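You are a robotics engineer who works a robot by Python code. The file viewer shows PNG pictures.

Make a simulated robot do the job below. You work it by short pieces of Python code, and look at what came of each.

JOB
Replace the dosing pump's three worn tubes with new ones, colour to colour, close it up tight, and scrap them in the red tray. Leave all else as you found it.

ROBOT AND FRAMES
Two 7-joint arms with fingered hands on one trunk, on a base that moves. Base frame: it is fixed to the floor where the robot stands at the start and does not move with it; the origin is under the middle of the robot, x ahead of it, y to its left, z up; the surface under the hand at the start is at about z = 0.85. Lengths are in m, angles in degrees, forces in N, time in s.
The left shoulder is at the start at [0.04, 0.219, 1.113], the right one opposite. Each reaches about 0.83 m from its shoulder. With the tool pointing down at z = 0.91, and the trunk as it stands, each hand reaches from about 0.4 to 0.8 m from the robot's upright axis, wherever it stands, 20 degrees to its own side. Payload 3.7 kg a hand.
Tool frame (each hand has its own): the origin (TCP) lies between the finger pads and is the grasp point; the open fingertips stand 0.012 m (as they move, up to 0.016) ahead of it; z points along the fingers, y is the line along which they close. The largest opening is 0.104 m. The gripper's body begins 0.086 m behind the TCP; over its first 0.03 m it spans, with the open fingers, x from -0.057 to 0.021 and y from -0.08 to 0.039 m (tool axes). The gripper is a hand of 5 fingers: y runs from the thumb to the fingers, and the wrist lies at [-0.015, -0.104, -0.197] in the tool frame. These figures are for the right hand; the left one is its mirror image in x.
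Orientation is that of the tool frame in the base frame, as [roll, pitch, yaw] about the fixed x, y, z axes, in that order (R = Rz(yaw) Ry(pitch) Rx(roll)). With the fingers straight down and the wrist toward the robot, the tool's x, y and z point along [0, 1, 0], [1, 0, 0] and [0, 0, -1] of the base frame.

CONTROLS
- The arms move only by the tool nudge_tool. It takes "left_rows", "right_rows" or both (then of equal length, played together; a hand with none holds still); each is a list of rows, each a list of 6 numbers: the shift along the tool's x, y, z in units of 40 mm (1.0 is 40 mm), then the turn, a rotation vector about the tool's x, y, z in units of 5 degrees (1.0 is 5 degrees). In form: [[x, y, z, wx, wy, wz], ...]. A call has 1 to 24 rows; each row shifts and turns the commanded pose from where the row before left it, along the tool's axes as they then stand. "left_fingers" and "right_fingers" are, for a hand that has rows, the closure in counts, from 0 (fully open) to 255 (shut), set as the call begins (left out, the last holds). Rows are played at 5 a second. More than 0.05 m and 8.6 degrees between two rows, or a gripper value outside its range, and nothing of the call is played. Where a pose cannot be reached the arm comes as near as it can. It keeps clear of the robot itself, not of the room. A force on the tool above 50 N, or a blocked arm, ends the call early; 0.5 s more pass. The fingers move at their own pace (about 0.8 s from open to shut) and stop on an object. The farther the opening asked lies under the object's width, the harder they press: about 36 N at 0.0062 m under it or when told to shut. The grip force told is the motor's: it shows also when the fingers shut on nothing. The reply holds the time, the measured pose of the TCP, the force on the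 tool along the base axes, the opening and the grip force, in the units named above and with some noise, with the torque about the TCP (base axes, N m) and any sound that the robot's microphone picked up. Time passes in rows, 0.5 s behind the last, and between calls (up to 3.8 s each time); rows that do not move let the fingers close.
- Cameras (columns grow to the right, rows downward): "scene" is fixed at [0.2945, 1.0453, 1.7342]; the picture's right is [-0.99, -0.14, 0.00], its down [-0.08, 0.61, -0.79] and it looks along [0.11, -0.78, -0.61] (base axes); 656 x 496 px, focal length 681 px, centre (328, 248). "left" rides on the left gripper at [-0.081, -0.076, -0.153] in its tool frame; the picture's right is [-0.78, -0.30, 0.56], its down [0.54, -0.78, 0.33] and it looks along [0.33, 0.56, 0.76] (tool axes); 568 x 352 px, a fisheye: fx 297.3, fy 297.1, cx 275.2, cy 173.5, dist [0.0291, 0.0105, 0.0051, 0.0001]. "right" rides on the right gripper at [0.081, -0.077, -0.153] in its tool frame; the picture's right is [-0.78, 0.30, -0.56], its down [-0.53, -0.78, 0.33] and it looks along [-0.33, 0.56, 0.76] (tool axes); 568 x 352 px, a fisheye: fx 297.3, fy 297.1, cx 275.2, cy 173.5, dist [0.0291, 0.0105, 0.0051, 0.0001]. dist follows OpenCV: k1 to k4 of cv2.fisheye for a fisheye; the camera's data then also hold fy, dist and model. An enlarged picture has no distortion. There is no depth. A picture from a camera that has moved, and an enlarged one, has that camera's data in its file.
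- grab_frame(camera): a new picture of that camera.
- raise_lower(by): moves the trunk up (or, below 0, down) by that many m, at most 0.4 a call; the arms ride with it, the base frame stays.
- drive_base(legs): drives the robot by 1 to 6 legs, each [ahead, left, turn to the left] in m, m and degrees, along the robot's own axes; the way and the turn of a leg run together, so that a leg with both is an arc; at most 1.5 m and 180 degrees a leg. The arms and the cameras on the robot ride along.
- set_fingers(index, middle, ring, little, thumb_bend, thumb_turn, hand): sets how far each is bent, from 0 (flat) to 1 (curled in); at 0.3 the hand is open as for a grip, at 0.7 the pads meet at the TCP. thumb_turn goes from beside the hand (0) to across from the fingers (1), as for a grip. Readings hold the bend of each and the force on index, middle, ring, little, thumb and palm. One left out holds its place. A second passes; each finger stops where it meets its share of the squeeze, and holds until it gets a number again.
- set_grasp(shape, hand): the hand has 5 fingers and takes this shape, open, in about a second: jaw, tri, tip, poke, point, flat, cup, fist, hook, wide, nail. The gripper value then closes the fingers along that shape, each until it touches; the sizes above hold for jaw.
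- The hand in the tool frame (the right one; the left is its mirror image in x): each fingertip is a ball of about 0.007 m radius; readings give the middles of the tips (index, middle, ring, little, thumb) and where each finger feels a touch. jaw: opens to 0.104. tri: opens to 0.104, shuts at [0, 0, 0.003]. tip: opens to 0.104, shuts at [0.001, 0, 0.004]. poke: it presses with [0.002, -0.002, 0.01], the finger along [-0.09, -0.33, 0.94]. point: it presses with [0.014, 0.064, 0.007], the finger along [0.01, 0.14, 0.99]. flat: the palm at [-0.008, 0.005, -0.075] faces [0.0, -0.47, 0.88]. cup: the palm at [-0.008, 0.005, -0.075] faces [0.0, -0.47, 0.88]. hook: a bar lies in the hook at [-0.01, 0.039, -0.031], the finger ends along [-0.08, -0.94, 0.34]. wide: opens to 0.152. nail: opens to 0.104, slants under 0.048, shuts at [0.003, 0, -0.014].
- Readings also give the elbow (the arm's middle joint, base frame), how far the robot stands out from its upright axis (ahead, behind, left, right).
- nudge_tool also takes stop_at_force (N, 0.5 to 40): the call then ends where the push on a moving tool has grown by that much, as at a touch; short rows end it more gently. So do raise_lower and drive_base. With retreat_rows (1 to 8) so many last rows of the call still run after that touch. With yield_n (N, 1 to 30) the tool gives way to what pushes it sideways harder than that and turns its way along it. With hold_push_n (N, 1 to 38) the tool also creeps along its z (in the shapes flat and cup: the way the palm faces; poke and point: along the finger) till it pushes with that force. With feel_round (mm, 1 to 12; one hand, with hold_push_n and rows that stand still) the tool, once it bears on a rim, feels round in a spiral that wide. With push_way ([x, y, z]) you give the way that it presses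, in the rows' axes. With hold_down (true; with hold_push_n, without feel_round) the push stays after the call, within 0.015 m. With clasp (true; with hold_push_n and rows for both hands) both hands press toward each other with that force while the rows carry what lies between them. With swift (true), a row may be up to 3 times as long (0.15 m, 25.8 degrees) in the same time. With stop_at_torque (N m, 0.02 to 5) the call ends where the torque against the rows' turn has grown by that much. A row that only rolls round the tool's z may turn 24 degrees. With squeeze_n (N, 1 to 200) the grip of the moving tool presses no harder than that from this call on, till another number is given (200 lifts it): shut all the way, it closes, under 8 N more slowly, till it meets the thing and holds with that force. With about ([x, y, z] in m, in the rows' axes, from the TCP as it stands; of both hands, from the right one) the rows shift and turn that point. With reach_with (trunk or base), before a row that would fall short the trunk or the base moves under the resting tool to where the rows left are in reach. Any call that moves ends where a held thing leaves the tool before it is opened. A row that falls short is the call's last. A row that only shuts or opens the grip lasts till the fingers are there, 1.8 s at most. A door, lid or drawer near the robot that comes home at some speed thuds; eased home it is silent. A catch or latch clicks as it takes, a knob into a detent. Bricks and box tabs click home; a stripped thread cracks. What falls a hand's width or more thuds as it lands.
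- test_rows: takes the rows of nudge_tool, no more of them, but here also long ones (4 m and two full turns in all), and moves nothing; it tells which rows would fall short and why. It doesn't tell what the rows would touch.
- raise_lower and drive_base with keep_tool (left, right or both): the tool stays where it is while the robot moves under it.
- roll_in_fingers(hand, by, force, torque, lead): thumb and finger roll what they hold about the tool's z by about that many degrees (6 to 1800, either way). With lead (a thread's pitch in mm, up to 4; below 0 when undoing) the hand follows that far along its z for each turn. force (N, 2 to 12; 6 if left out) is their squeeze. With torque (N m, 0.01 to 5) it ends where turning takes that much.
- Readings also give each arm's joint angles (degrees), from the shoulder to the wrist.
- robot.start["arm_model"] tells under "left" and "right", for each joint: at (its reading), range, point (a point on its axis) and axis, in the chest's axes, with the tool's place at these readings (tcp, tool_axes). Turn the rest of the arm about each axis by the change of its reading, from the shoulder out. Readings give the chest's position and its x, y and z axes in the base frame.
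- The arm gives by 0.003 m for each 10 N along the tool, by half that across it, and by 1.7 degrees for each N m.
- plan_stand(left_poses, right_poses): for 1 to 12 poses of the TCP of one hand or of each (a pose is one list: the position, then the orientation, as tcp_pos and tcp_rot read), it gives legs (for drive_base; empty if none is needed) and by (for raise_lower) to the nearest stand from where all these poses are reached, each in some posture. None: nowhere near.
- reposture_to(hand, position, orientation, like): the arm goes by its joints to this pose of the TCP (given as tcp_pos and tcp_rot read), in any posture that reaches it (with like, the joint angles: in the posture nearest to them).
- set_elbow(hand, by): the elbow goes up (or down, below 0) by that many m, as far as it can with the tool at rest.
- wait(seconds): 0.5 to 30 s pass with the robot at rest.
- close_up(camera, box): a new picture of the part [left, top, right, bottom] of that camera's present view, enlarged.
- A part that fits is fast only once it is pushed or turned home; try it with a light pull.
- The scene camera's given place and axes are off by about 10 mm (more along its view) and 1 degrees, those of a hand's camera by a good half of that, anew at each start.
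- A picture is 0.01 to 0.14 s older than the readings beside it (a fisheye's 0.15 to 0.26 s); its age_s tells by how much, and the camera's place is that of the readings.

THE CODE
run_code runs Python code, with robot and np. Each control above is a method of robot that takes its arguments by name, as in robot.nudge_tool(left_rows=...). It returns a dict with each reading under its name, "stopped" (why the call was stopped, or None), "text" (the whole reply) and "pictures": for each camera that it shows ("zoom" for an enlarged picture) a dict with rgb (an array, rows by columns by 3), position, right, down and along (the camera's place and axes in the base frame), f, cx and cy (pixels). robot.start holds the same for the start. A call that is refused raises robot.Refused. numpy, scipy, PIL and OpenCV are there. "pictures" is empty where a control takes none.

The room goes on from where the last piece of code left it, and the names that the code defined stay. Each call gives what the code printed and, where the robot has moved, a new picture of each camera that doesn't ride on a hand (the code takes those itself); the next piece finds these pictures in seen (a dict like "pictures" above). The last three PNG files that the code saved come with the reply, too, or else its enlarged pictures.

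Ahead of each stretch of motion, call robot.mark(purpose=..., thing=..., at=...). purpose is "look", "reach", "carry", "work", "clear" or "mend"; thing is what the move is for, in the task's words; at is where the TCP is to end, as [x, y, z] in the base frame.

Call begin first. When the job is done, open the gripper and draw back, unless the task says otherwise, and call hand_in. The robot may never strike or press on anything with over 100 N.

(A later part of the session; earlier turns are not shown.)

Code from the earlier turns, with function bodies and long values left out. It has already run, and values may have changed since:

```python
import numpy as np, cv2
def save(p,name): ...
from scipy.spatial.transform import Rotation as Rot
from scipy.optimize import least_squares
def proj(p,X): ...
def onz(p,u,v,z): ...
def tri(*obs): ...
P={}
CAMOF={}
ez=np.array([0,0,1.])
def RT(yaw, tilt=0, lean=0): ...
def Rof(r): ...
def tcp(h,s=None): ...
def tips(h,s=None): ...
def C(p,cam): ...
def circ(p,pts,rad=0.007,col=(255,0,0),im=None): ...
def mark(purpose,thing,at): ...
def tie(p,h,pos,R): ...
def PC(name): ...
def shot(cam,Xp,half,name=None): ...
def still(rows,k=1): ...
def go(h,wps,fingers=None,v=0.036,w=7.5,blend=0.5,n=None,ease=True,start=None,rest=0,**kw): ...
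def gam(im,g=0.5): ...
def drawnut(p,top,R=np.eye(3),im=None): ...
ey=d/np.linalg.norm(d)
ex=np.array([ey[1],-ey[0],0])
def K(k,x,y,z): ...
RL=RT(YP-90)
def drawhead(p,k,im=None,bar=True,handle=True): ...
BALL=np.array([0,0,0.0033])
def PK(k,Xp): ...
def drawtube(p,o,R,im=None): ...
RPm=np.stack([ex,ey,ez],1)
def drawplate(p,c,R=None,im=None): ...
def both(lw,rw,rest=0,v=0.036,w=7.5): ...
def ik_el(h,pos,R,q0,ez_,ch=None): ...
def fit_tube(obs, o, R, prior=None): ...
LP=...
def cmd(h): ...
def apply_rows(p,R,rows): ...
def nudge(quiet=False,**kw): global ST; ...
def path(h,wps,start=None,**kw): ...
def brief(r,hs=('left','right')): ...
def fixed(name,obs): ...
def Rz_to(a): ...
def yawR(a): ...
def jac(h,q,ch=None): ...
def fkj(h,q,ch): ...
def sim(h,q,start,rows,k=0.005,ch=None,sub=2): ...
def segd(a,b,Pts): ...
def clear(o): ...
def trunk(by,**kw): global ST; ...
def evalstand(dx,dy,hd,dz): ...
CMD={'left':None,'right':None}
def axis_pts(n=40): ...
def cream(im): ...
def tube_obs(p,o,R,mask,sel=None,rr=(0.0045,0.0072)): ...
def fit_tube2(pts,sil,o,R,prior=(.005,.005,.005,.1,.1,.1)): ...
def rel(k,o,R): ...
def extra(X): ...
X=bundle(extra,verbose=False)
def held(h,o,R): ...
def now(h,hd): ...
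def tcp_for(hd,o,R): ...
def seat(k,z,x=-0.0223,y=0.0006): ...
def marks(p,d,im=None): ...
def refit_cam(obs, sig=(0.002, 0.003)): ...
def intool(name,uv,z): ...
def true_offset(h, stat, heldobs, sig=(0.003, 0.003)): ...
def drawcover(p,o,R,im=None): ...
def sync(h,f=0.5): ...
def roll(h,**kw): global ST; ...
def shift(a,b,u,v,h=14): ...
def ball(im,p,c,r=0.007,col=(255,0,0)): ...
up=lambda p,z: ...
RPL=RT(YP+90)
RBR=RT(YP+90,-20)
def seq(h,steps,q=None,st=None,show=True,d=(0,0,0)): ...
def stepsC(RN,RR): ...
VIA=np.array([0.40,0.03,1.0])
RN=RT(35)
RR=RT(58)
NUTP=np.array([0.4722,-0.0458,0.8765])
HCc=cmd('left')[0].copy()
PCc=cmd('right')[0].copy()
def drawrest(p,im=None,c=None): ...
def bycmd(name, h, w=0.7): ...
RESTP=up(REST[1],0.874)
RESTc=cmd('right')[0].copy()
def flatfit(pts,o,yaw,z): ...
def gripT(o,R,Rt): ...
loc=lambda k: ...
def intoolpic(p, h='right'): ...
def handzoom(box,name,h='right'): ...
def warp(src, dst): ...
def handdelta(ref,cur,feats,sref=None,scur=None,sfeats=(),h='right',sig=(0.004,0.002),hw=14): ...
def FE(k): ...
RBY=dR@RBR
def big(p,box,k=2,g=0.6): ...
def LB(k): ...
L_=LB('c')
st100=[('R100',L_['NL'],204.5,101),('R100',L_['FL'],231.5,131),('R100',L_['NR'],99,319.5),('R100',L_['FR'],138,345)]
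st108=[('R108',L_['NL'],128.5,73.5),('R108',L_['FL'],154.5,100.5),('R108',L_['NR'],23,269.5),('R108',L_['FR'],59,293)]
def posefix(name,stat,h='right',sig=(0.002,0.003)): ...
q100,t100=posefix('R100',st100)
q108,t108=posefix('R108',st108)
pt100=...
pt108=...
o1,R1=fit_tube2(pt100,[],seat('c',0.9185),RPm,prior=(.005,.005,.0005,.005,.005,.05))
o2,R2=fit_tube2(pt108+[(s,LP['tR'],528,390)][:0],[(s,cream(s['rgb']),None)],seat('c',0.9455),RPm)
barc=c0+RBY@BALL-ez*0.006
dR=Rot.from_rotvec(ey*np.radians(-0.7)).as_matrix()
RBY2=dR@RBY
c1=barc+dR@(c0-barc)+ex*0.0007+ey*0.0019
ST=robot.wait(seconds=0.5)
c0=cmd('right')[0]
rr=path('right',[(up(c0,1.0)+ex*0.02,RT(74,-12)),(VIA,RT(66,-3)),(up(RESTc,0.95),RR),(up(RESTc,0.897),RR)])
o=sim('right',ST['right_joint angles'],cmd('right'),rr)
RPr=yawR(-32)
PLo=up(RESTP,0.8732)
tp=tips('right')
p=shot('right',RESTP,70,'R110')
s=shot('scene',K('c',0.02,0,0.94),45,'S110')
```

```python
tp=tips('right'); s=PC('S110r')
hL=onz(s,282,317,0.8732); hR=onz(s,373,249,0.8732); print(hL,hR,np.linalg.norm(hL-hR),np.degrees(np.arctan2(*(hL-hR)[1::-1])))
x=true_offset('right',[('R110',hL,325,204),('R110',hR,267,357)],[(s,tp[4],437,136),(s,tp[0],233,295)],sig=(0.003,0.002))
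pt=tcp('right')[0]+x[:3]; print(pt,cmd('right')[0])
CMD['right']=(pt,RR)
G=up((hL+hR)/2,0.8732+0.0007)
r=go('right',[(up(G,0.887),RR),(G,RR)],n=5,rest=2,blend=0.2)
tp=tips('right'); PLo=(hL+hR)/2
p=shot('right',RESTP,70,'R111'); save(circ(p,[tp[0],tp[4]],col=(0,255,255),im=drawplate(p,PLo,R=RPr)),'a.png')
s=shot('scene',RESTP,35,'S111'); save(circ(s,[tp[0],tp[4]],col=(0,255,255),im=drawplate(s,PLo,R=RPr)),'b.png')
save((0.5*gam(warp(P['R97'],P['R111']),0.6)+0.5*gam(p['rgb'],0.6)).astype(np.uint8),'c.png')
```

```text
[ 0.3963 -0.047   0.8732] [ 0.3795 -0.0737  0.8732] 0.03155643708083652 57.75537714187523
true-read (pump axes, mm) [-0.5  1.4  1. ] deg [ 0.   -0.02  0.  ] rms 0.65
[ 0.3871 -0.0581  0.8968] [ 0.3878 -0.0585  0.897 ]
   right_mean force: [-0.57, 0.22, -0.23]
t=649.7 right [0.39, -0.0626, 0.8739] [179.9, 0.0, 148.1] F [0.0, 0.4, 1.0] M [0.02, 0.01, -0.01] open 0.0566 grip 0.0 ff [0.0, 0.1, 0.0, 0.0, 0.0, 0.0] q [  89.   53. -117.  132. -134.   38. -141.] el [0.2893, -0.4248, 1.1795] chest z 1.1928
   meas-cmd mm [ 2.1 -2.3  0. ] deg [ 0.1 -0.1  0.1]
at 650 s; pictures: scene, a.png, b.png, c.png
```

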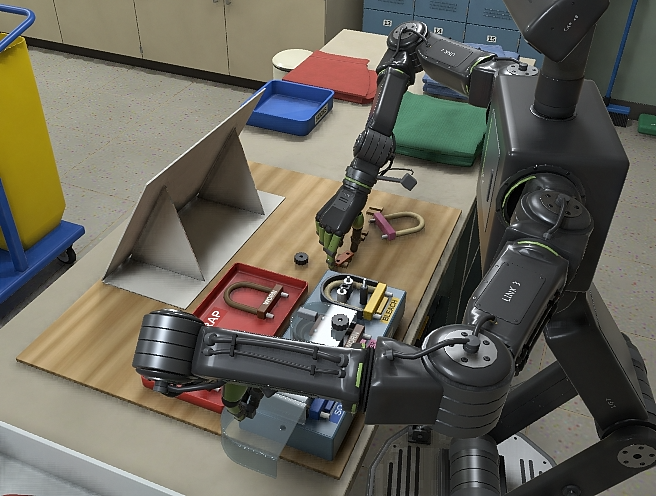

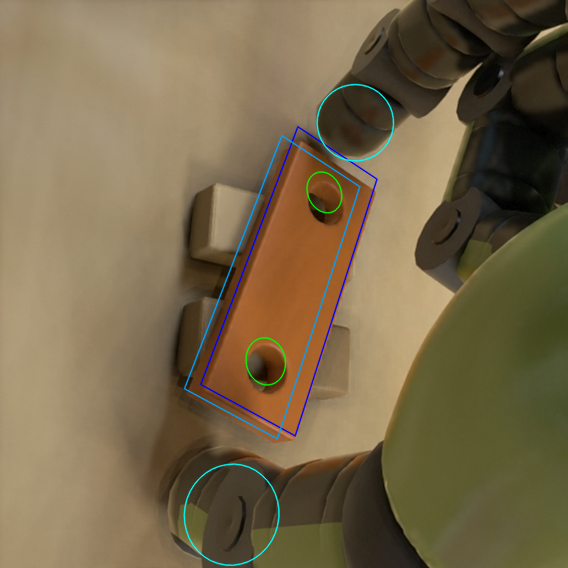

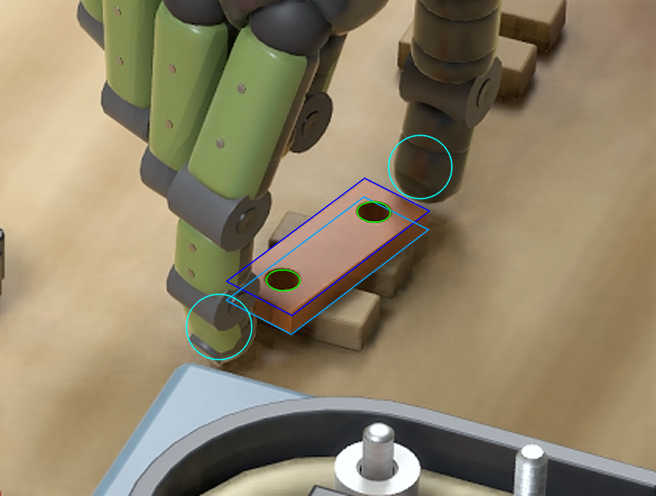

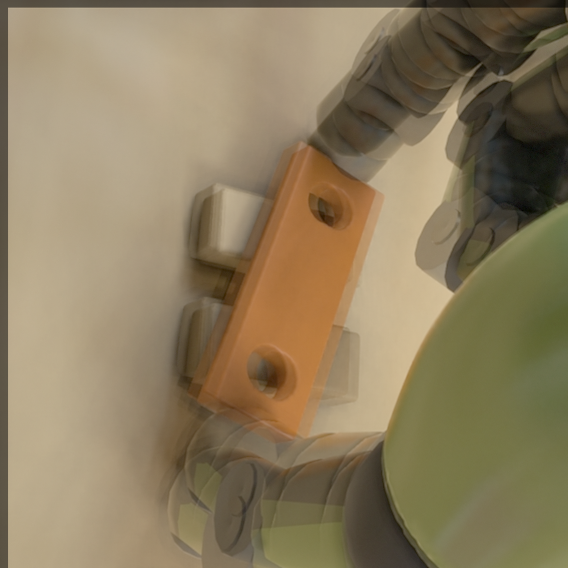

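```python
c0=cmd('right')[0]; CMD['right']=(c0-RR[:,0]*0.0011,RR)
r=nudge(right_rows=still(path('right',[(c0,RR)],n=1,ease=False),5),right_fingers=255,squeeze_n=8)
assert 0.040<r['right_opening']<0.047
mark('carry','bleach rotor plate back on its pins',PCc)
wps=[(up(c0,0.95),RR),(up(PCc,0.995)+[0.005,-0.02,0],RT(72)),(up(PCc,0.985),RPL),(PCc+[0,0,0.013],RPL)]
rr=path('right',wps,blend=0.4)
o=sim('right',ST['right_joint angles'],cmd('right'),rr); print(len(rr),np.round(o[-1][0]),max(x[2] for x in o),max(x[0][3] for x in o))
r=nudge(right_rows=still(rr,2))
p=shot('right',K('c',0.03,0,0.952),70,'R112'); s=shot('scene',K('c',0.03,0,0.955),30,'S112')
save(big(P['R112'],(120,80,460,480),2),'a.png'); save(big(P['S112'],(100,80,560,440),2),'b.png')
save(big(P['R95'],(120,80,460,480),2),'c.png')
```

```text
right_mean force: [-0.06, -0.07, -0.18]
   right_touch: [[-0.0003, 0.0228, 0.0038], -, -, -, [-0.0001, -0.025, 0.0022]]
t=651.4 right [0.3883, -0.061, 0.8747] [179.9, 0.0, 148.1] F [-0.4, -0.4, -0.5] M [0.02, 0.01, -0.03] open 0.0431 grip 7.6 ff [7.8, 0.0, 0.0, 0.0, 7.7, 0.0] q [  89.   53. -117.  132. -134.   38. -141.] el [0.2893, -0.4248, 1.1795] chest z 1.1928
   meas-cmd mm [ 0.4 -0.7  0.8] deg [ 0.1 -0.1  0.1]
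10 [ 100.   20. -106.  123. -111.   43. -142.] 1.4772926589344496e-10 136.18154085857677
   right_mean force: [0.07, 0.15, -0.28]
   right_touch: [[0.0006, 0.0228, 0.0037], -, -, -, [-0.0005, -0.0246, 0.0033]]
t=654.3 right [0.3664, 0.1125, 0.9633] [179.8, 0.0, 165.1] F [0.4, -0.4, 0.0] M [-0.03, 0.0, -0.03] open 0.0431 grip 8.0 ff [7.8, 0.0, 0.1, 0.0, 7.8, 0.0] q [ 100.   20. -106.  122. -112.   42. -142.] el [0.388, -0.2762, 1.2394] chest z 1.1935
   meas-cmd mm [-0.9  0.2  0. ] deg [ 0.2 -0.1  0. ]
at 654 s; pictures: scene, a.png, b.png, c.png
```

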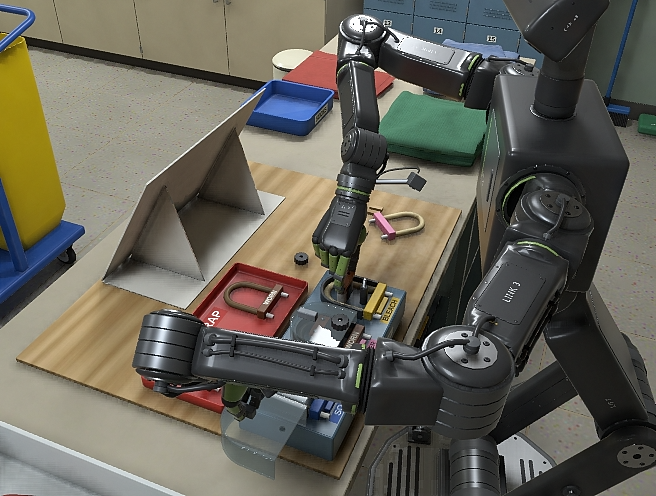

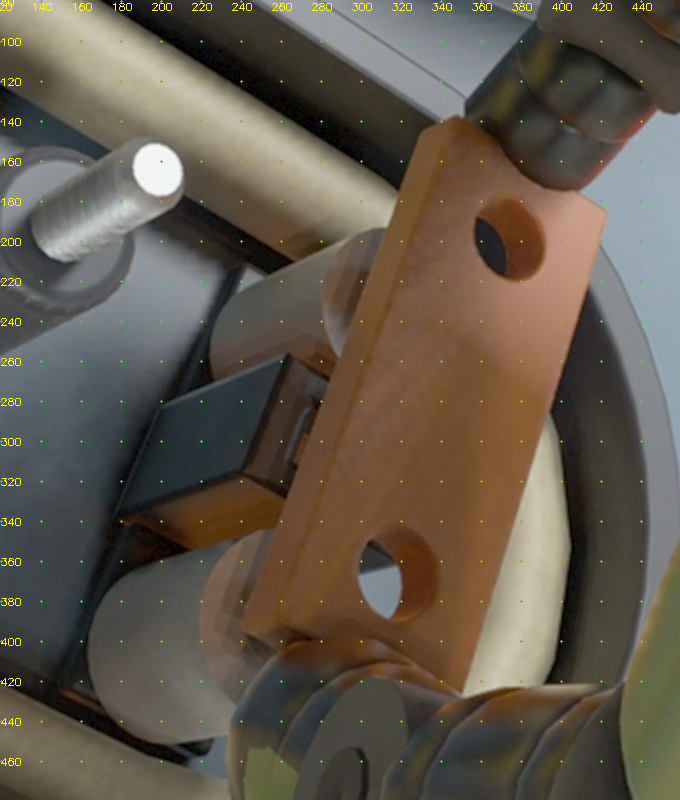

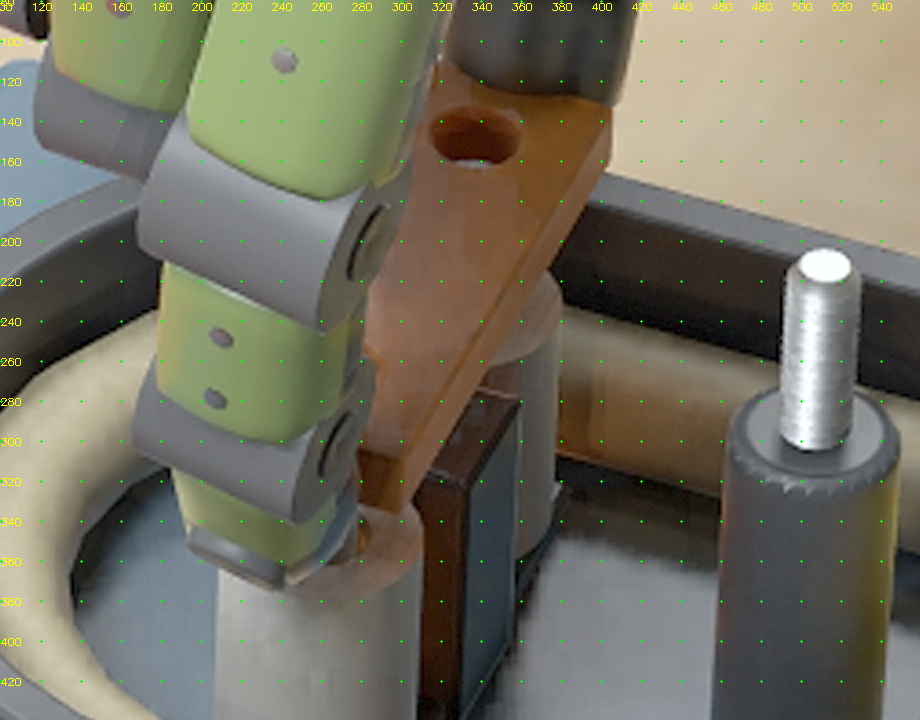

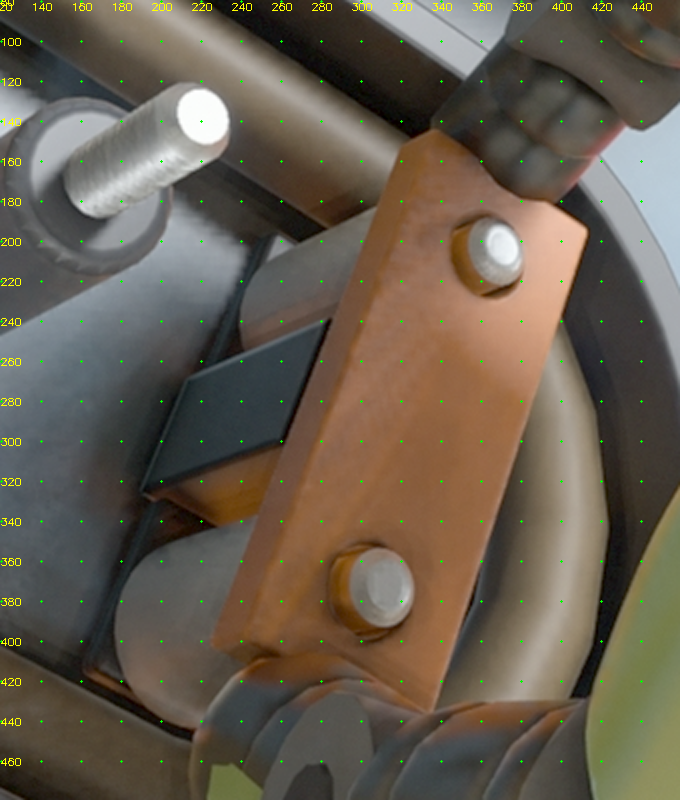

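```python
s0=PC('S96c'); s1=PC('S110'); s=PC('S112')
for nm,(u,v) in (('pinR',(293,149)),('pinL',(246,227))):
    d,m=shift(P['S96c'],P['S110'],u,v+8,12); print(nm,d,m,PK('c',onz(s0,u,v,0.9525)),PK('c',onz(s1,u+d[0],v+d[1],0.9525)))
print('stud',shift(P['S96c'],P['S110'],415,165,12),PK('c',onz(s1,415,162,0.973)),PK('c',onz(s,512,211.5,0.973)))
# hand picture of now, tied to the stud; and the one with the plate seated
q95,t95=posefix('R95',[('R95',K('c',0,0,0.973),221,137),('R95',X['c_pinL']+[0,0,0.0006],370,200),('R95',X['c_pinR']+[0,0,0.0005],311,373)],sig=(0.002,0.001))
x=handdelta('R94','R112',[K('c',0,0,0.973),K('c',0,0,0.958),K('c',0.075,0,0.9388),K('c',0.02,0.041,0.9388)],'S94','S94',[],hw=14) if False else None
st=[('R112',K('c',0,0,0.973),198,164)]
q112,t112=posefix('R112',st,sig=(0.002,0.001))
hl=[tri((q112,319,365.5),(s,337,147.5))]
print('right hole',PK('c',hl[0][0]),hl[0][1])
z=hl[0][0][2]
print('left hole',PK('c',onz(q112,374,199,z)),'right',PK('c',onz(q112,319,365.5,z)))
print('seated holes',PK('c',onz(q95,363,207,0.9496)),PK('c',onz(q95,305,375,0.9496)))
print('rotor base corner',PK('c',onz(q95,193,326,0.924)),PK('c',onz(q112,179,338,0.924)))
print('rotor plate corner',PK('c',onz(q95,161,417,0.921)),PK('c',onz(q112,149,428,0.921)))
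```

```text
pinR [ 0.9144 -1.4703] 0.98 [ 36.4 -15.9 952.5] [ 36.4 -16.6 952.5]
pinL [ 0.874  -1.4296] 0.98 [ 36.3  15.6 952.5] [ 36.3  15.1 952.5]
stud (array([0.0039, 0.0025], dtype=float32), 1.0) [  0.1   0.3 973. ] [  0.3   0.3 973. ]
R95 true-read [-1.4  1.   3.2] [-0.04  0.01 -0.05] res [ 1.  -3.5 -1.4  4.1  0.2  0.1] true TCP [ 36.    0.1 952.1]
R112 true-read [-0.2  2.3  1.1] [-0.  0. -0.] res [ 0.  -0.1] true TCP [ 35.3   2.3 964.4]
right hole [ 34.7 -14.2 963.6] [0.00028668562511895146, 0.0002866856251189051]
left hole [ 34.2  16.6 963.6] right [ 34.4 -14.2 963.6]
seated holes [ 36.7  16.1 949.6] [ 36.5 -15.5 949.6]
rotor base corner [ 25.7  -7.9 924. ] [ 25.5  -7.4 924. ]
rotor plate corner [ 27.7 -23.6 921. ] [ 27.9 -23.4 921. ]
at 654 s; pictures: none, as the robot has not moved
```

```python
c1=cmd('right')[0]+ex*0.0019-ey*0.0009
go('right',[(c1-ez*0.002,RPL)],n=2,ease=False,quiet=True)
r=go('right',[(c1-ez*0.017,RPL)],n=8,ease=False,stop_at_force=1.5)
ST=robot.wait(seconds=0.5); brief(ST,['right']); print(RPm.T@np.array(ST['right_mean force']))
p=shot('right',K('c',0.03,0,0.947),70,'R113'); s=shot('scene',K('c',0.03,0,0.95),35,'S113')
save(np.hstack([gam(warp(P['R95'],P['R113']),0.7),gam(p['rgb'],0.7)]),'a.png'); save(drawplate(s,K('c',0.0364,-0.0007,0.9496)),'b.png')
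```

```text
STOPPED: stopped in row 4 (right hand): the force on the tool changed by as much as was asked; the commanded pose now lies on the row's line, as far along as the tool got
   right_touch: [[0.0005, 0.0232, 0.0035], -, -, -, [-0.0005, -0.0252, 0.0038]]
t=656.1 right [0.3688, 0.1106, 0.959] [179.9, 0.0, 165.2] F [-0.2, -0.1, 0.6] M [-0.02, -0.01, 0.01] open 0.0431 grip 8.1 ff [7.9, 0.0, 0.1, 0.0, 8.0, 0.0] q [  99.   21. -107.  122. -112.   42. -142.] el [0.3887, -0.2767, 1.2407] chest z 1.1935
   right_mean force: [0.47, 0.1, 0.45]
   right_touch: [[0.0004, 0.0229, 0.0041], -, -, -, [-0.0006, -0.0254, 0.0024]]
t=656.6 right [0.3693, 0.1096, 0.9588] [179.9, 0.0, 165.2] F [-0.5, 0.5, 1.0] M [0.03, 0.0, 0.02] open 0.0431 grip 8.1 ff [8.0, 0.0, 0.0, 0.0, 7.8, 0.0] q [  99.   21. -107.  122. -112.   42. -142.] el [0.385, -0.2787, 1.2364] chest z 1.1935
[0.4285 0.2175 0.45  ]
at 657 s; pictures: scene, a.png, b.png
```

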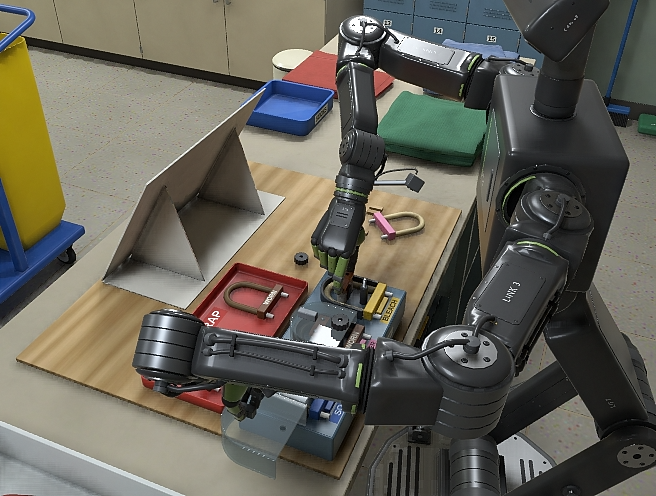

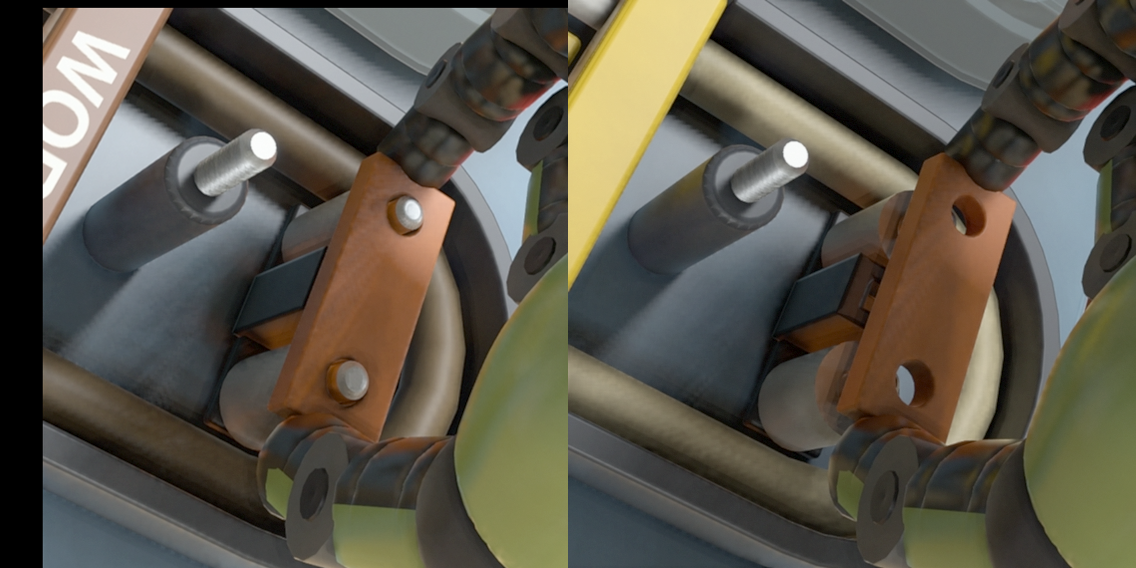

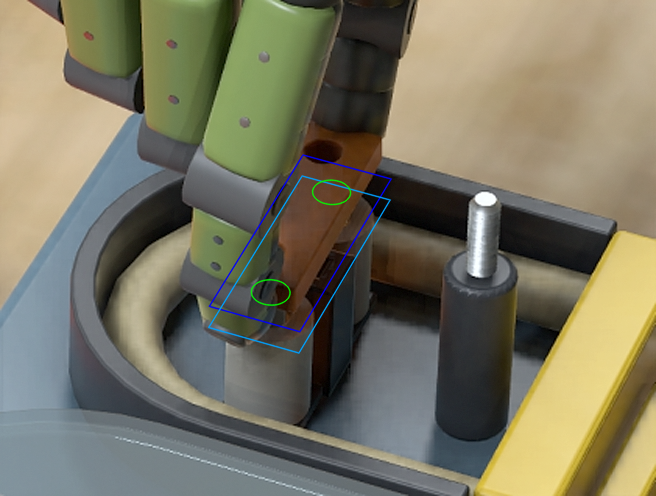

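```python
s=shot('scene',K('c',0.036,0,0.955),20,'S114'); p=shot('right',K('c',0.03,0,0.955),60,'R114')
save(big(P['R114'],(130,80,480,490),2),'a.png'); save(big(P['S114'],(180,40,600,440),2),'b.png')
x=handdelta('R112','R113',[K('c',0,0,0.973),K('c',0,0,0.958),K('c',0.0257,-0.0075,0.924),K('c',0.028,-0.0235,0.921),K('c',0.0,0.0,0.925)],'S112','S112',[],hw=14)
print(PK('c',onz(PC('S113'),322,151,0.958)))
```

```text
(np.int64(231), np.int64(165)) [  7.5 -13.6] 0.44 | (np.int64(188), np.int64(191)) [-13.5 -13.5] 0.93 | (np.int64(211), np.int64(343)) [  0.7 -13.6] 0.75 | (np.int64(181), np.int64(432)) [  2.3 -13.5] 0.84 | (np.int64(111), np.int64(239)) [ -9.8 -13.5] 0.8 | 

moved (pump axes, mm) [ 2.99 -1.59 -1.13] deg [-0.28  0.83 -1.29] rms 6.1
[ 38.9 -17.6 958. ]
at 657 s; pictures: a.png, b.png
```

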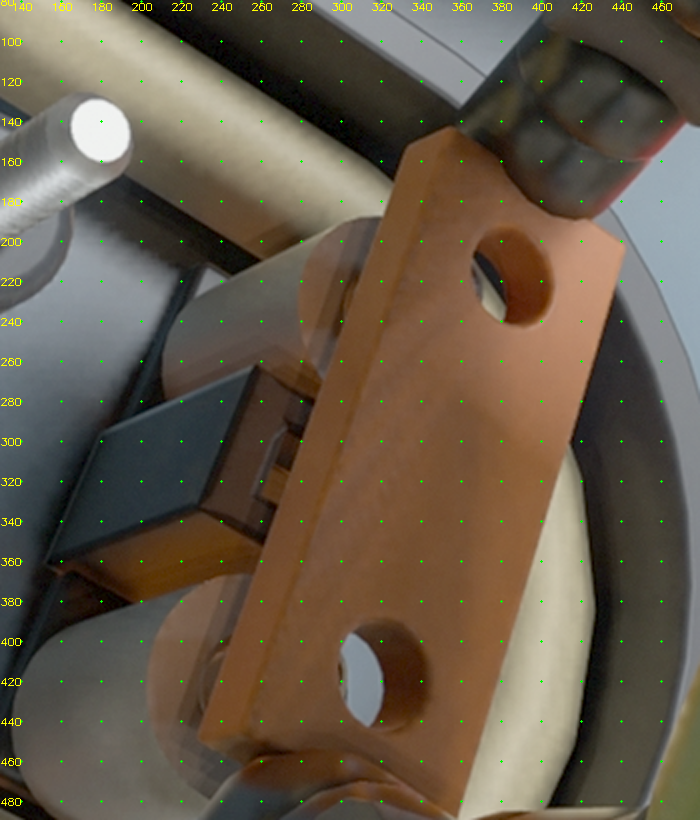

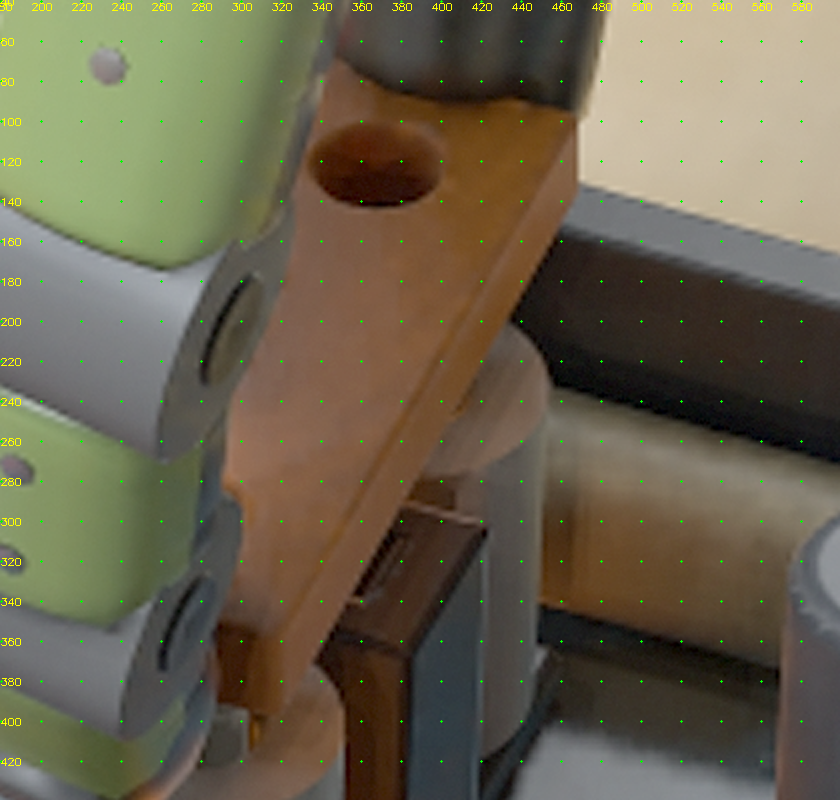

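```python
s=PC('S114')
# static points as located from the seated picture, so that its bias cancels
b95=np.array([36.6-36.35,0.3+0.15,0])/1000
rc=onz(q95,193,326,0.924)-RPm@b95-ey*0.0006; stud=onz(q95,221,137,0.973)-RPm@b95
q114,t114=posefix('R114',[('R114',stud,179,144),('R114',rc,153,362)],sig=(0.002,0.001))
h,e=tri((q114,322,417),(s,368,121)); print(PK('c',h),e)
for z in (0.957,0.958,0.959): print(z,PK('c',onz(q114,386,217,z)),PK('c',onz(q114,322,417,z)),PK('c',onz(s,368,121,z)))
```

```text
R114 true-read [-1.6  1.1  2.2] [-0.   -0.02  0.  ] res [-0.7 -0.5  0.9  0.5] true TCP [ 37.5  -0.9 961. ]
[ 38.1 -16.8 958.8] [0.00022418574185063874, 0.00022418574185075434]
0.957 [ 38.2  15.5 957. ] [ 38.8 -16.1 957. ] [ 39.1 -19.  957. ]
0.958 [ 37.7  14.9 958. ] [ 38.3 -16.5 958. ] [ 38.7 -17.9 958. ]
0.959 [ 37.2  14.4 959. ] [ 37.8 -16.9 959. ] [ 38.3 -16.7 959. ]
at 657 s; pictures: none, as the robot has not moved
```

```python
c0=tcp('right')[0]; CMD['right']=(c0,RPL); bc=c0+RPL@BALL
mark('mend','bleach rotor plate onto its pins',c0-ez*0.009)
dR=Rot.from_rotvec(ey*np.radians(-5)).as_matrix()@yawR(-0.8); RP2=dR@RPL
c1=bc+dR@(c0-bc)-ex*0.0012+ey*0.0005
go('right',[(c1+ez*0.0012,RP2)],n=3,ease=False,quiet=True)
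r=go('right',[(c1-ez*0.0115,RP2)],n=8,ease=False,stop_at_force=2.0)
ST=robot.wait(seconds=0.5); brief(ST,['right']); print(RPm.T@np.array(ST['right_mean force']))
p=shot('right',K('c',0.03,0,0.947),70,'R115'); s=shot('scene',K('c',0.03,0,0.95),35,'S115')
save(gam(p['rgb'],0.7),'a.png'); save(drawplate(s,K('c',0.0364,-0.0007,0.9496)),'b.png')
```

```text
STOPPED: stopped in row 8 (right hand): the force on the tool changed by as much as was asked; the commanded pose now lies on the row's line, as far along as the tool got
   right_touch: [[-0.0006, 0.0227, 0.0035], -, -, -, [-0.0014, -0.0253, 0.0027]]
t=659.8 right [0.3679, 0.1119, 0.9503] [179.7, 5.1, 164.5] F [-0.8, -0.1, 0.2] M [-0.02, 0.0, 0.03] open 0.0429 grip 8.0 ff [7.8, 0.0, 0.0, 0.0, 7.8, 0.1] q [  98.   19. -107.  125. -123.   47. -135.] el [0.3916, -0.2675, 1.2316] chest z 1.1935
   right_mean force: [-0.11, 0.13, 0.66]
   right_touch: [[0.0009, 0.0228, 0.0037], -, -, -, [-0.0001, -0.0245, 0.003]]
t=660.3 right [0.368, 0.1118, 0.9503] [179.7, 5.2, 164.3] F [-0.3, 0.0, 0.1] M [0.02, 0.01, 0.03] open 0.0428 grip 8.3 ff [7.8, 0.0, 0.0, 0.0, 7.9, 0.1] q [  98.   19. -107.  125. -123.   47. -135.] el [0.3916, -0.2675, 1.2316] chest z 1.1935
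[-0.1397  0.0973  0.66  ]
at 660 s; pictures: scene, a.png, b.png
```

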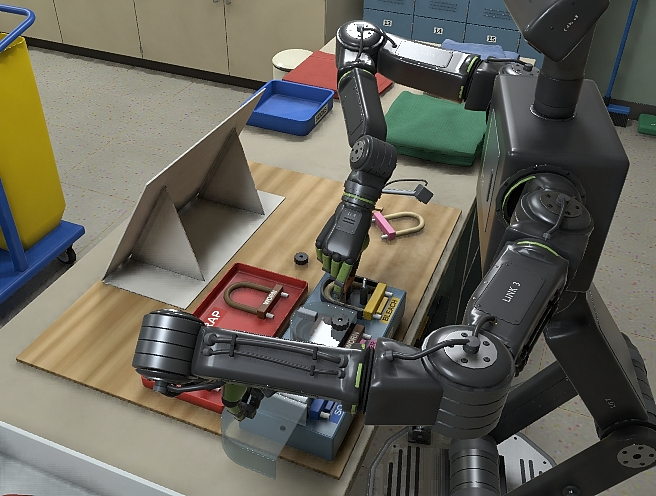

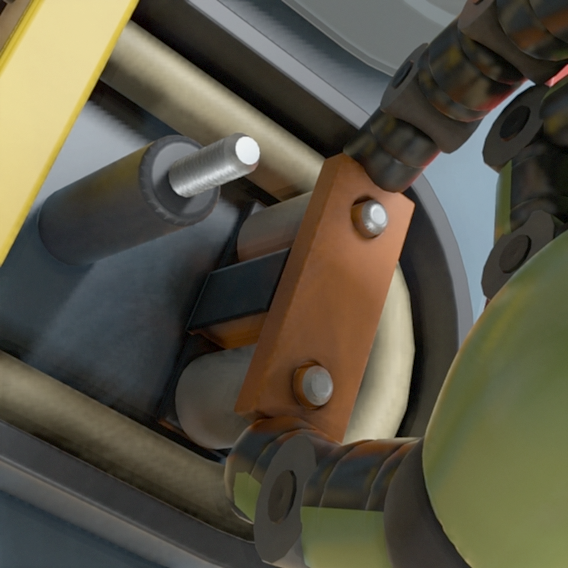

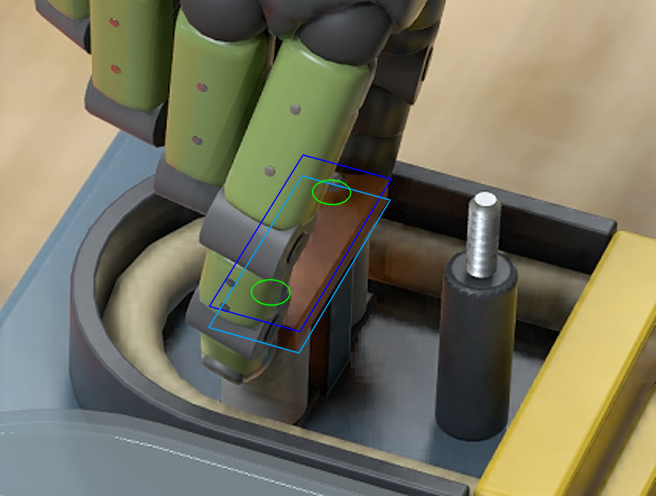

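```python
assert tcp('right')[0][2]<0.953
CMD['right']=(tcp('right')[0]-ez*0.0005,RP2); c0=cmd('right')[0]
mark('carry','bleach cover back on',HCc)
rr=[[0]*6]*2+path('right',[(up(c0,0.995),RPL),(up(NUTP,0.975)+[-0.01,0.01,0],RT(45)),(up(NUTP,0.935),RN),(up(NUTP,0.903),RN)],blend=0.4)
lr=[[0]*6]*1+path('left',[(K('b',0.075,0.03,1.055),RL),(HCc+[0,0,0.082],RL),(HCc+[0,0,0.03],RL)],blend=0.35,v=0.034)
n=max(len(lr),len(rr))+2; print(len(lr),len(rr))
r=nudge(left_rows=still(lr,n-len(lr)),right_rows=still(rr,n-len(rr)),right_fingers=122)
p=shot('left',K('c',0.035,0,0.975),100,'L116'); save(drawhead(p,'c',handle=False),'a.png')
q=shot('right',NUTP,70,'R116'); save(drawnut(q,up(NUTP,0.878)),'b.png')
```

```text
16 13
   left_mean force: [-0.06, 0.05, -0.72]
   left_touch: [[-0.0078, 0.0051, 0.0038], [0.0083, 0.0051, 0.0041], -, -, [-0.0013, -0.0074, 0.0033]]
   right_mean force: [-0.21, 0.13, -0.01]
t=665.2 left [0.3843, 0.106, 1.0013] [-179.7, -0.1, -15.3] F [-0.3, 0.0, -0.8] M [-0.01, 0.0, -0.01] open 0.0064 grip 13.6 ff [6.9, 5.7, 0.0, 0.0, 12.5, 0.0] q [ 98.  47. -98. 120. 117. -56. -42.] el [0.3135, 0.4733, 1.2247] chest z 1.1935
t=665.2 right [0.4737, -0.047, 0.9026] [179.7, -0.1, 125.2] F [0.1, -0.2, 0.6] M [0.02, 0.02, -0.04] open 0.0541 grip 0.1 ff [0.0, 0.0, 0.0, 0.1, 0.0, 0.0] q [  91.   44. -110.  122. -135.   50. -118.] el [0.3244, -0.3931, 1.1909] chest z 1.1935
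   meas-cmd mm [-2.4 -1.1  0.1] deg [ 0.3 -0.2 -0.4]
   meas-cmd mm [ 1.5 -1.2 -0.4] deg [ 0.3 -0.2  0.2]
at 665 s; pictures: scene, a.png, b.png
```

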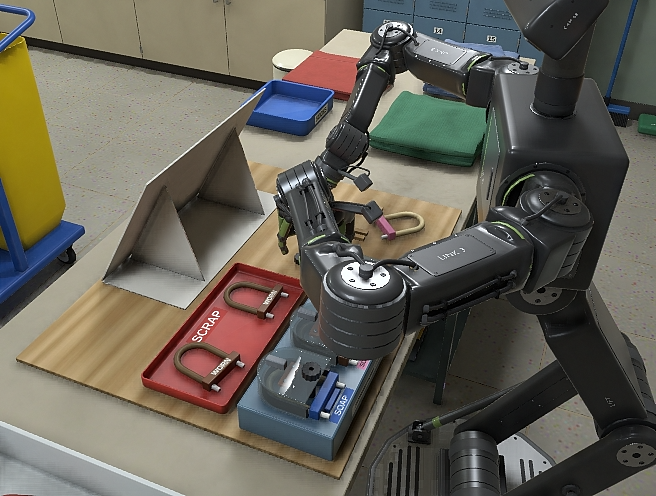

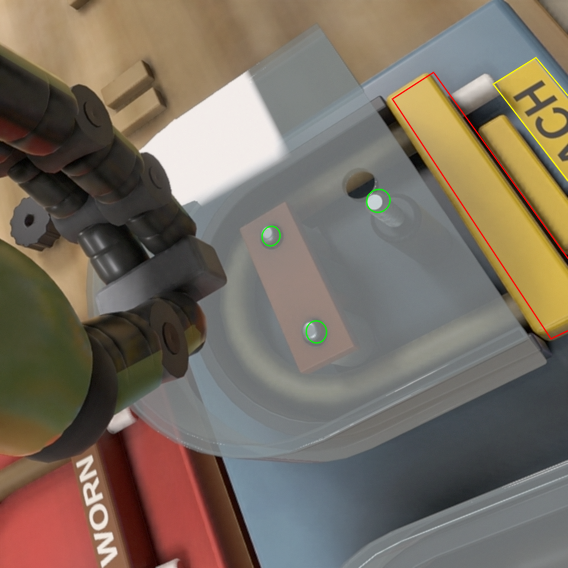

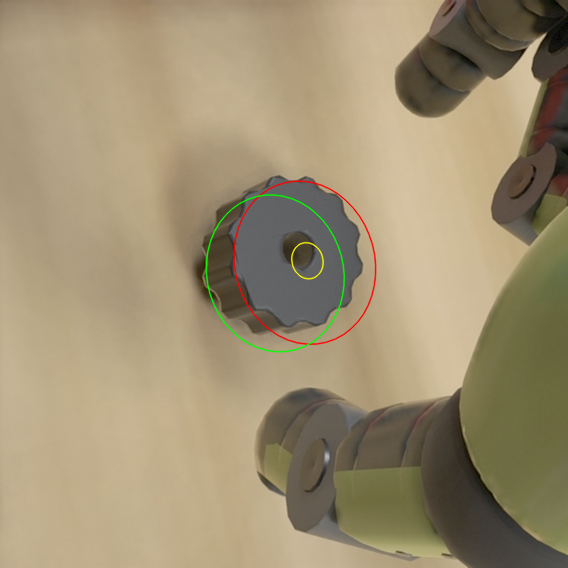

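```python
def warp(src,dst,h='right'):
    a=intoolpic(src,h); b=intoolpic(dst,h); H,W=b['rgb'].shape[:2]; u,v=np.meshgrid(np.arange(W),np.arange(H))
    d=np.array(b['along'])+((u-b['cx'])/b['f'])[...,None]*np.array(b['right'])+((v-b['cy'])/b['f'])[...,None]*np.array(b['down'])
    uv=proj(a,a['position']+d.reshape(-1,3)).reshape(H,W,2).astype(np.float32); return cv2.remap(a['rgb'],uv[...,0],uv[...,1],cv2.INTER_CUBIC)
w=dict(P['L116']); w['rgb']=warp(P['L92'],P['L116'],'left')
save(np.hstack([big(w,(160,10,568,400),2),big(P['L116'],(160,10,568,400),2)]),'a.png')
```

```text
at 665 s; pictures: a.png
```

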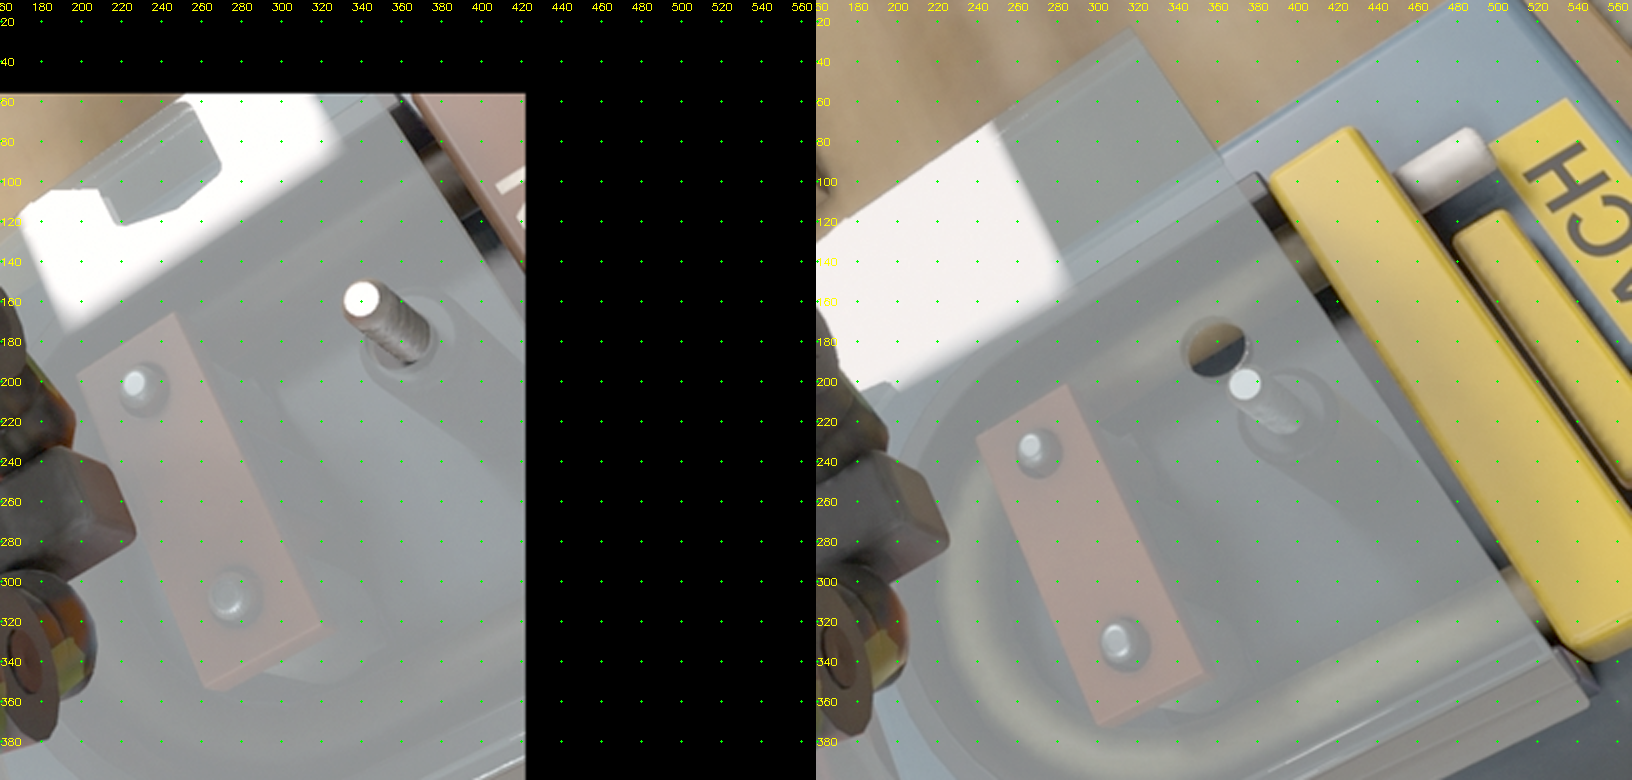

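```python
L_=LB('c'); pinR=K('c',0.0364,-0.0166,0.9525); pinL=K('c',0.0363,0.0151,0.9525)
q116,t116=posefix('L116',[('L116',K('c',0,0.0002,0.973),374,201.5),('L116',pinR,267,232),('L116',pinL,309,329.5),('L116',L_['NR'],534,58),('L116',L_['FR'],496,83)],h='left',sig=(0.0015,0.002))
P['L92w']=dict(P['L116']); P['L92w']['tcp']=P['L92']['tcp']; CAMOF['L92w']='left'
q92,t92=posefix('L92w',[('L92w',K('c',0,0.0002,0.973),340.5,158.5),('L92w',pinR+ey*0.0007,226.5,201.5),('L92w',pinL+ey*0.0005,273,307)],h='left',sig=(0.0015,0.002))
dz=t116[2]-t92[2]; print(dz)
print('hole at pick-up',PK('c',onz(q92,359,177,0.959)),'handle',PK('c',onz(q92,227,277,0.959)))
for d in (0,-0.001):
    print('hole now',PK('c',onz(q116,358.5,182.5,0.989+d)),'handle',PK('c',onz(q116,226,279.5,0.989+d/3)),'corners',PK('c',onz(q116,317,24,0.989+d)),PK('c',onz(q116,528,337,0.989+d)),PK('c',onz(q116,546,361,0.949+d)))
```

```text
L116 true-read [-0.7  0.1 -1.3] [-0.07  0.01  0.17] res [ 0.2 -0.3 -0.8  1.3  2.4 -0.1  0.8 -0.7 -2.7 -0.1] true TCP [  53.8   -1.5 1000. ]
L92w true-read [-0.7  1.3 -0.3] [0.03 0.02 0.06] res [-0.6 -1.3  0.4  1.4  0.5  0.3] true TCP [ 56.8   0.1 971. ]
0.029060961214097625
hole at pick-up [  0.8   0.5 959. ] handle [ 42.1   5.1 959. ]
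hole now [ -1.6   0.5 989. ] handle [ 39.2   4.3 989. ] corners [-12.9 -43.7 989. ] [-15.2  46.4 989. ] [-12.3  46.8 949. ]
hole now [ -1.4   0.1 988. ] handle [ 39.4   4.2 988.7] corners [-12.8 -44.4 988. ] [-15.1  46.2 988. ] [-12.3  46.7 948. ]
at 665 s; pictures: none, as the robot has not moved
```

```python
c0=cmd('left')[0]; hole=K('c',0,0,0.989); dR=yawR(0.7); RL2=dR@RL
c1=hole+dR@(c0-hole)+ex*0.0011
r=go('left',[(c1-ez*0.0075,RL2)],n=3,rest=2)
p=shot('left',K('c',0.015,0,0.97),85,'L117'); save(big(P['L117'],(100,0,568,480),2),'a.png')
```

```text
left_mean force: [-0.23, 0.11, -0.23]
   left_touch: [[-0.0088, 0.0048, 0.004], [0.0091, 0.0054, 0.0044], -, -, [0.0002, -0.0075, 0.0036]]
t=666.3 left [0.3869, 0.1073, 0.9915] [-179.7, -0.1, -14.5] F [0.3, 0.4, -0.3] M [-0.03, 0.04, 0.04] open 0.0062 grip 14.2 ff [7.0, 6.1, 0.0, 0.0, 13.0, 0.0] q [  98.   47. -100.  119.  117.  -54.  -42.] el [0.3135, 0.4733, 1.2247] chest z 1.1945
   meas-cmd mm [-1.  -0.2 -2.2] deg [ 0.3 -0.2 -0.3]
at 666 s; pictures: scene, a.png
```

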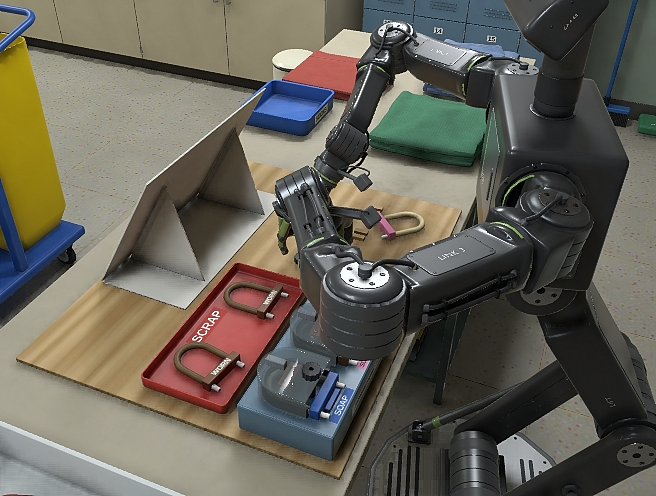

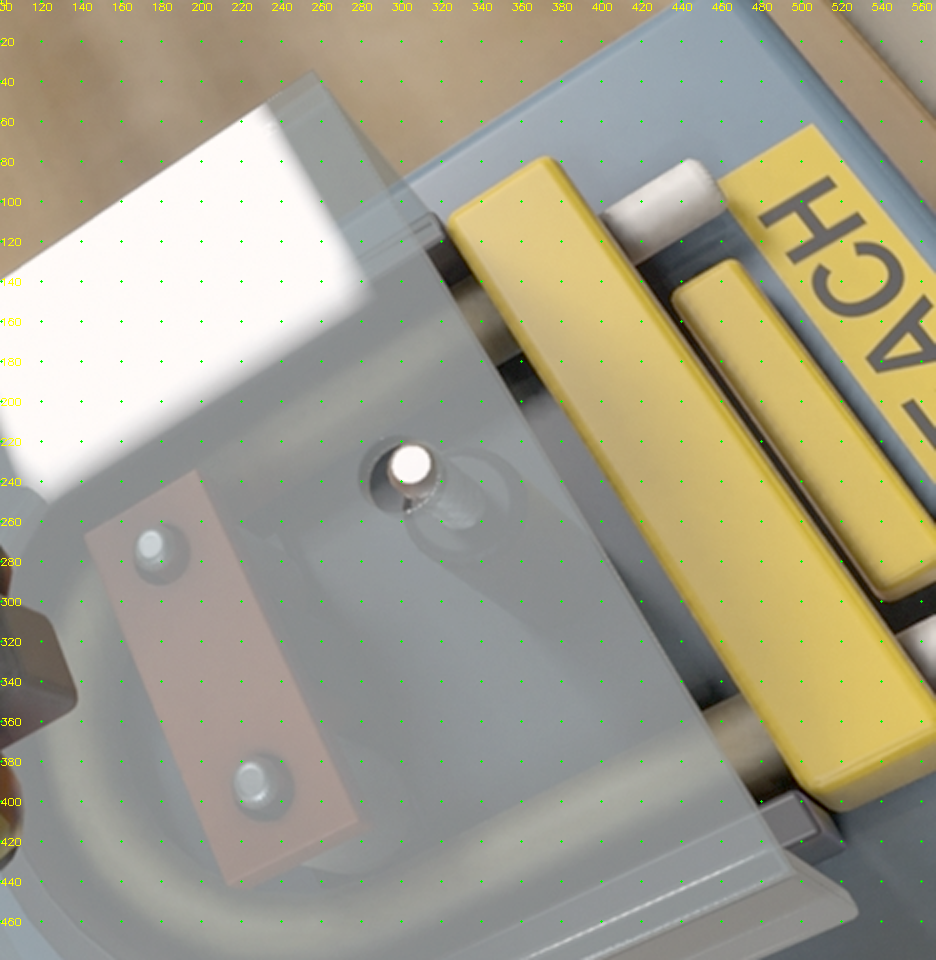

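```python
q117,t117=posefix('L117',[('L117',K('c',0,0.0002,0.973),304.5,231),('L117',pinR,174.5,271),('L117',pinL,224.5,388.5),('L117',L_['NR'],505,61),('L117',L_['FR'],459,90)],h='left',sig=(0.0015,0.002))
zc=0.959+t117[2]-t92[2]; print(zc)
for d in (0.001,0,-0.001,-0.002):
    print('hole',PK('c',onz(q117,297,236,zc+d)),'handle',PK('c',onz(q117,138,349,zc+d/3)),'corners',PK('c',onz(q117,256,34,zc+d)),PK('c',onz(q117,497,432,zc+d)),PK('c',onz(q117,529,456,zc-0.04+d)))
print('wall ends',PK('c',onz(q117,316,104,0.9388)),PK('c',onz(q117,497,394,0.9388)),PK('c',onz(q117,508,412,0.9388)))
```

```text
L117 true-read [-1.   0.8 -0.1] [-0.07  0.03  0.16] res [ 0.  -0.3 -0.7  0.7  2.1  0.3  2.  -1.5 -3.5  0.8] true TCP [ 55.6   1.1 991.4]
0.9794298856079068
hole [  0.6   3.5 980.4] handle [ 41.5   7.  979.8] corners [-13.  -42.2 980.4] [-12.4  50.3 980.4] [-11.4  51.2 940.4]
hole [  0.7   3.1 979.4] handle [ 41.7   6.9 979.4] corners [-12.9 -42.9 979.4] [-12.3  50.1 979.4] [-11.3  51.1 939.4]
hole [  0.9   2.7 978.4] handle [ 41.8   6.8 979.1] corners [-12.8 -43.6 978.4] [-12.2  50.  978.4] [-11.2  51.  938.4]
hole [  1.1   2.2 977.4] handle [ 41.9   6.6 978.8] corners [-12.7 -44.3 977.4] [-12.1  49.9 977.4] [-11.2  50.9 937.4]
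wall ends [-12.7 -42.5 938.8] [-12.4  38.2 938.8] [-12.4  42.2 938.8]
at 666 s; pictures: none, as the robot has not moved
```

```python
c1=cmd('left')[0]-ey*0.0025-ex*0.0004
go('left',[(c1,RL2)],n=2,ease=False,quiet=True)
r=go('left',[(up(c1,0.9675),RL2)],n=10,ease=False,stop_at_force=2.5)
ST=robot.wait(seconds=0.5); brief(ST,['left']); print(RPm.T@np.array(ST['left_mean force']))
p=shot('left',K('c',0.025,0,0.96),95,'L118'); save(np.hstack([gam(warp(P['L92'],P['L118'],'left'),0.8),drawcover(p,K('c',0,0,0.959),RPm)]),'a.png')
```

```text
STOPPED: stopped in row 10 (left hand): the force on the tool changed by as much as was asked; the commanded pose now lies on the row's line, as far along as the tool got
   left_touch: [[-0.009, 0.0044, 0.0044], [0.0086, 0.0054, 0.0037], -, -, [0.0004, -0.0066, 0.0031]]
t=669.7 left [0.3863, 0.1052, 0.9718] [-179.7, 0.0, -14.7] F [0.8, 0.1, 0.4] M [-0.03, 0.05, 0.01] open 0.0063 grip 14.4 ff [7.1, 6.4, 0.0, 0.0, 13.8, 0.0] q [  96.   46. -102.  119.  114.  -52.  -42.] el [0.3172, 0.4719, 1.2129] chest z 1.1945
   left_mean force: [-0.06, 0.49, 0.34]
   left_touch: [[-0.0091, 0.0047, 0.0041], [0.0089, 0.0043, 0.0042], -, -, [-0.0002, -0.0077, 0.0022]]
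t=670.2 left [0.3863, 0.1052, 0.9719] [-179.7, 0.0, -14.7] F [0.4, 0.8, 0.6] M [-0.04, 0.02, 0.01] open 0.0063 grip 13.8 ff [7.1, 6.1, 0.0, 0.1, 13.8, 0.1] q [  96.   46. -102.  119.  114.  -52.  -42.] el [0.3172, 0.4719, 1.2129] chest z 1.1945
[-0.184   0.4581  0.34  ]
at 670 s; pictures: scene, a.png
```

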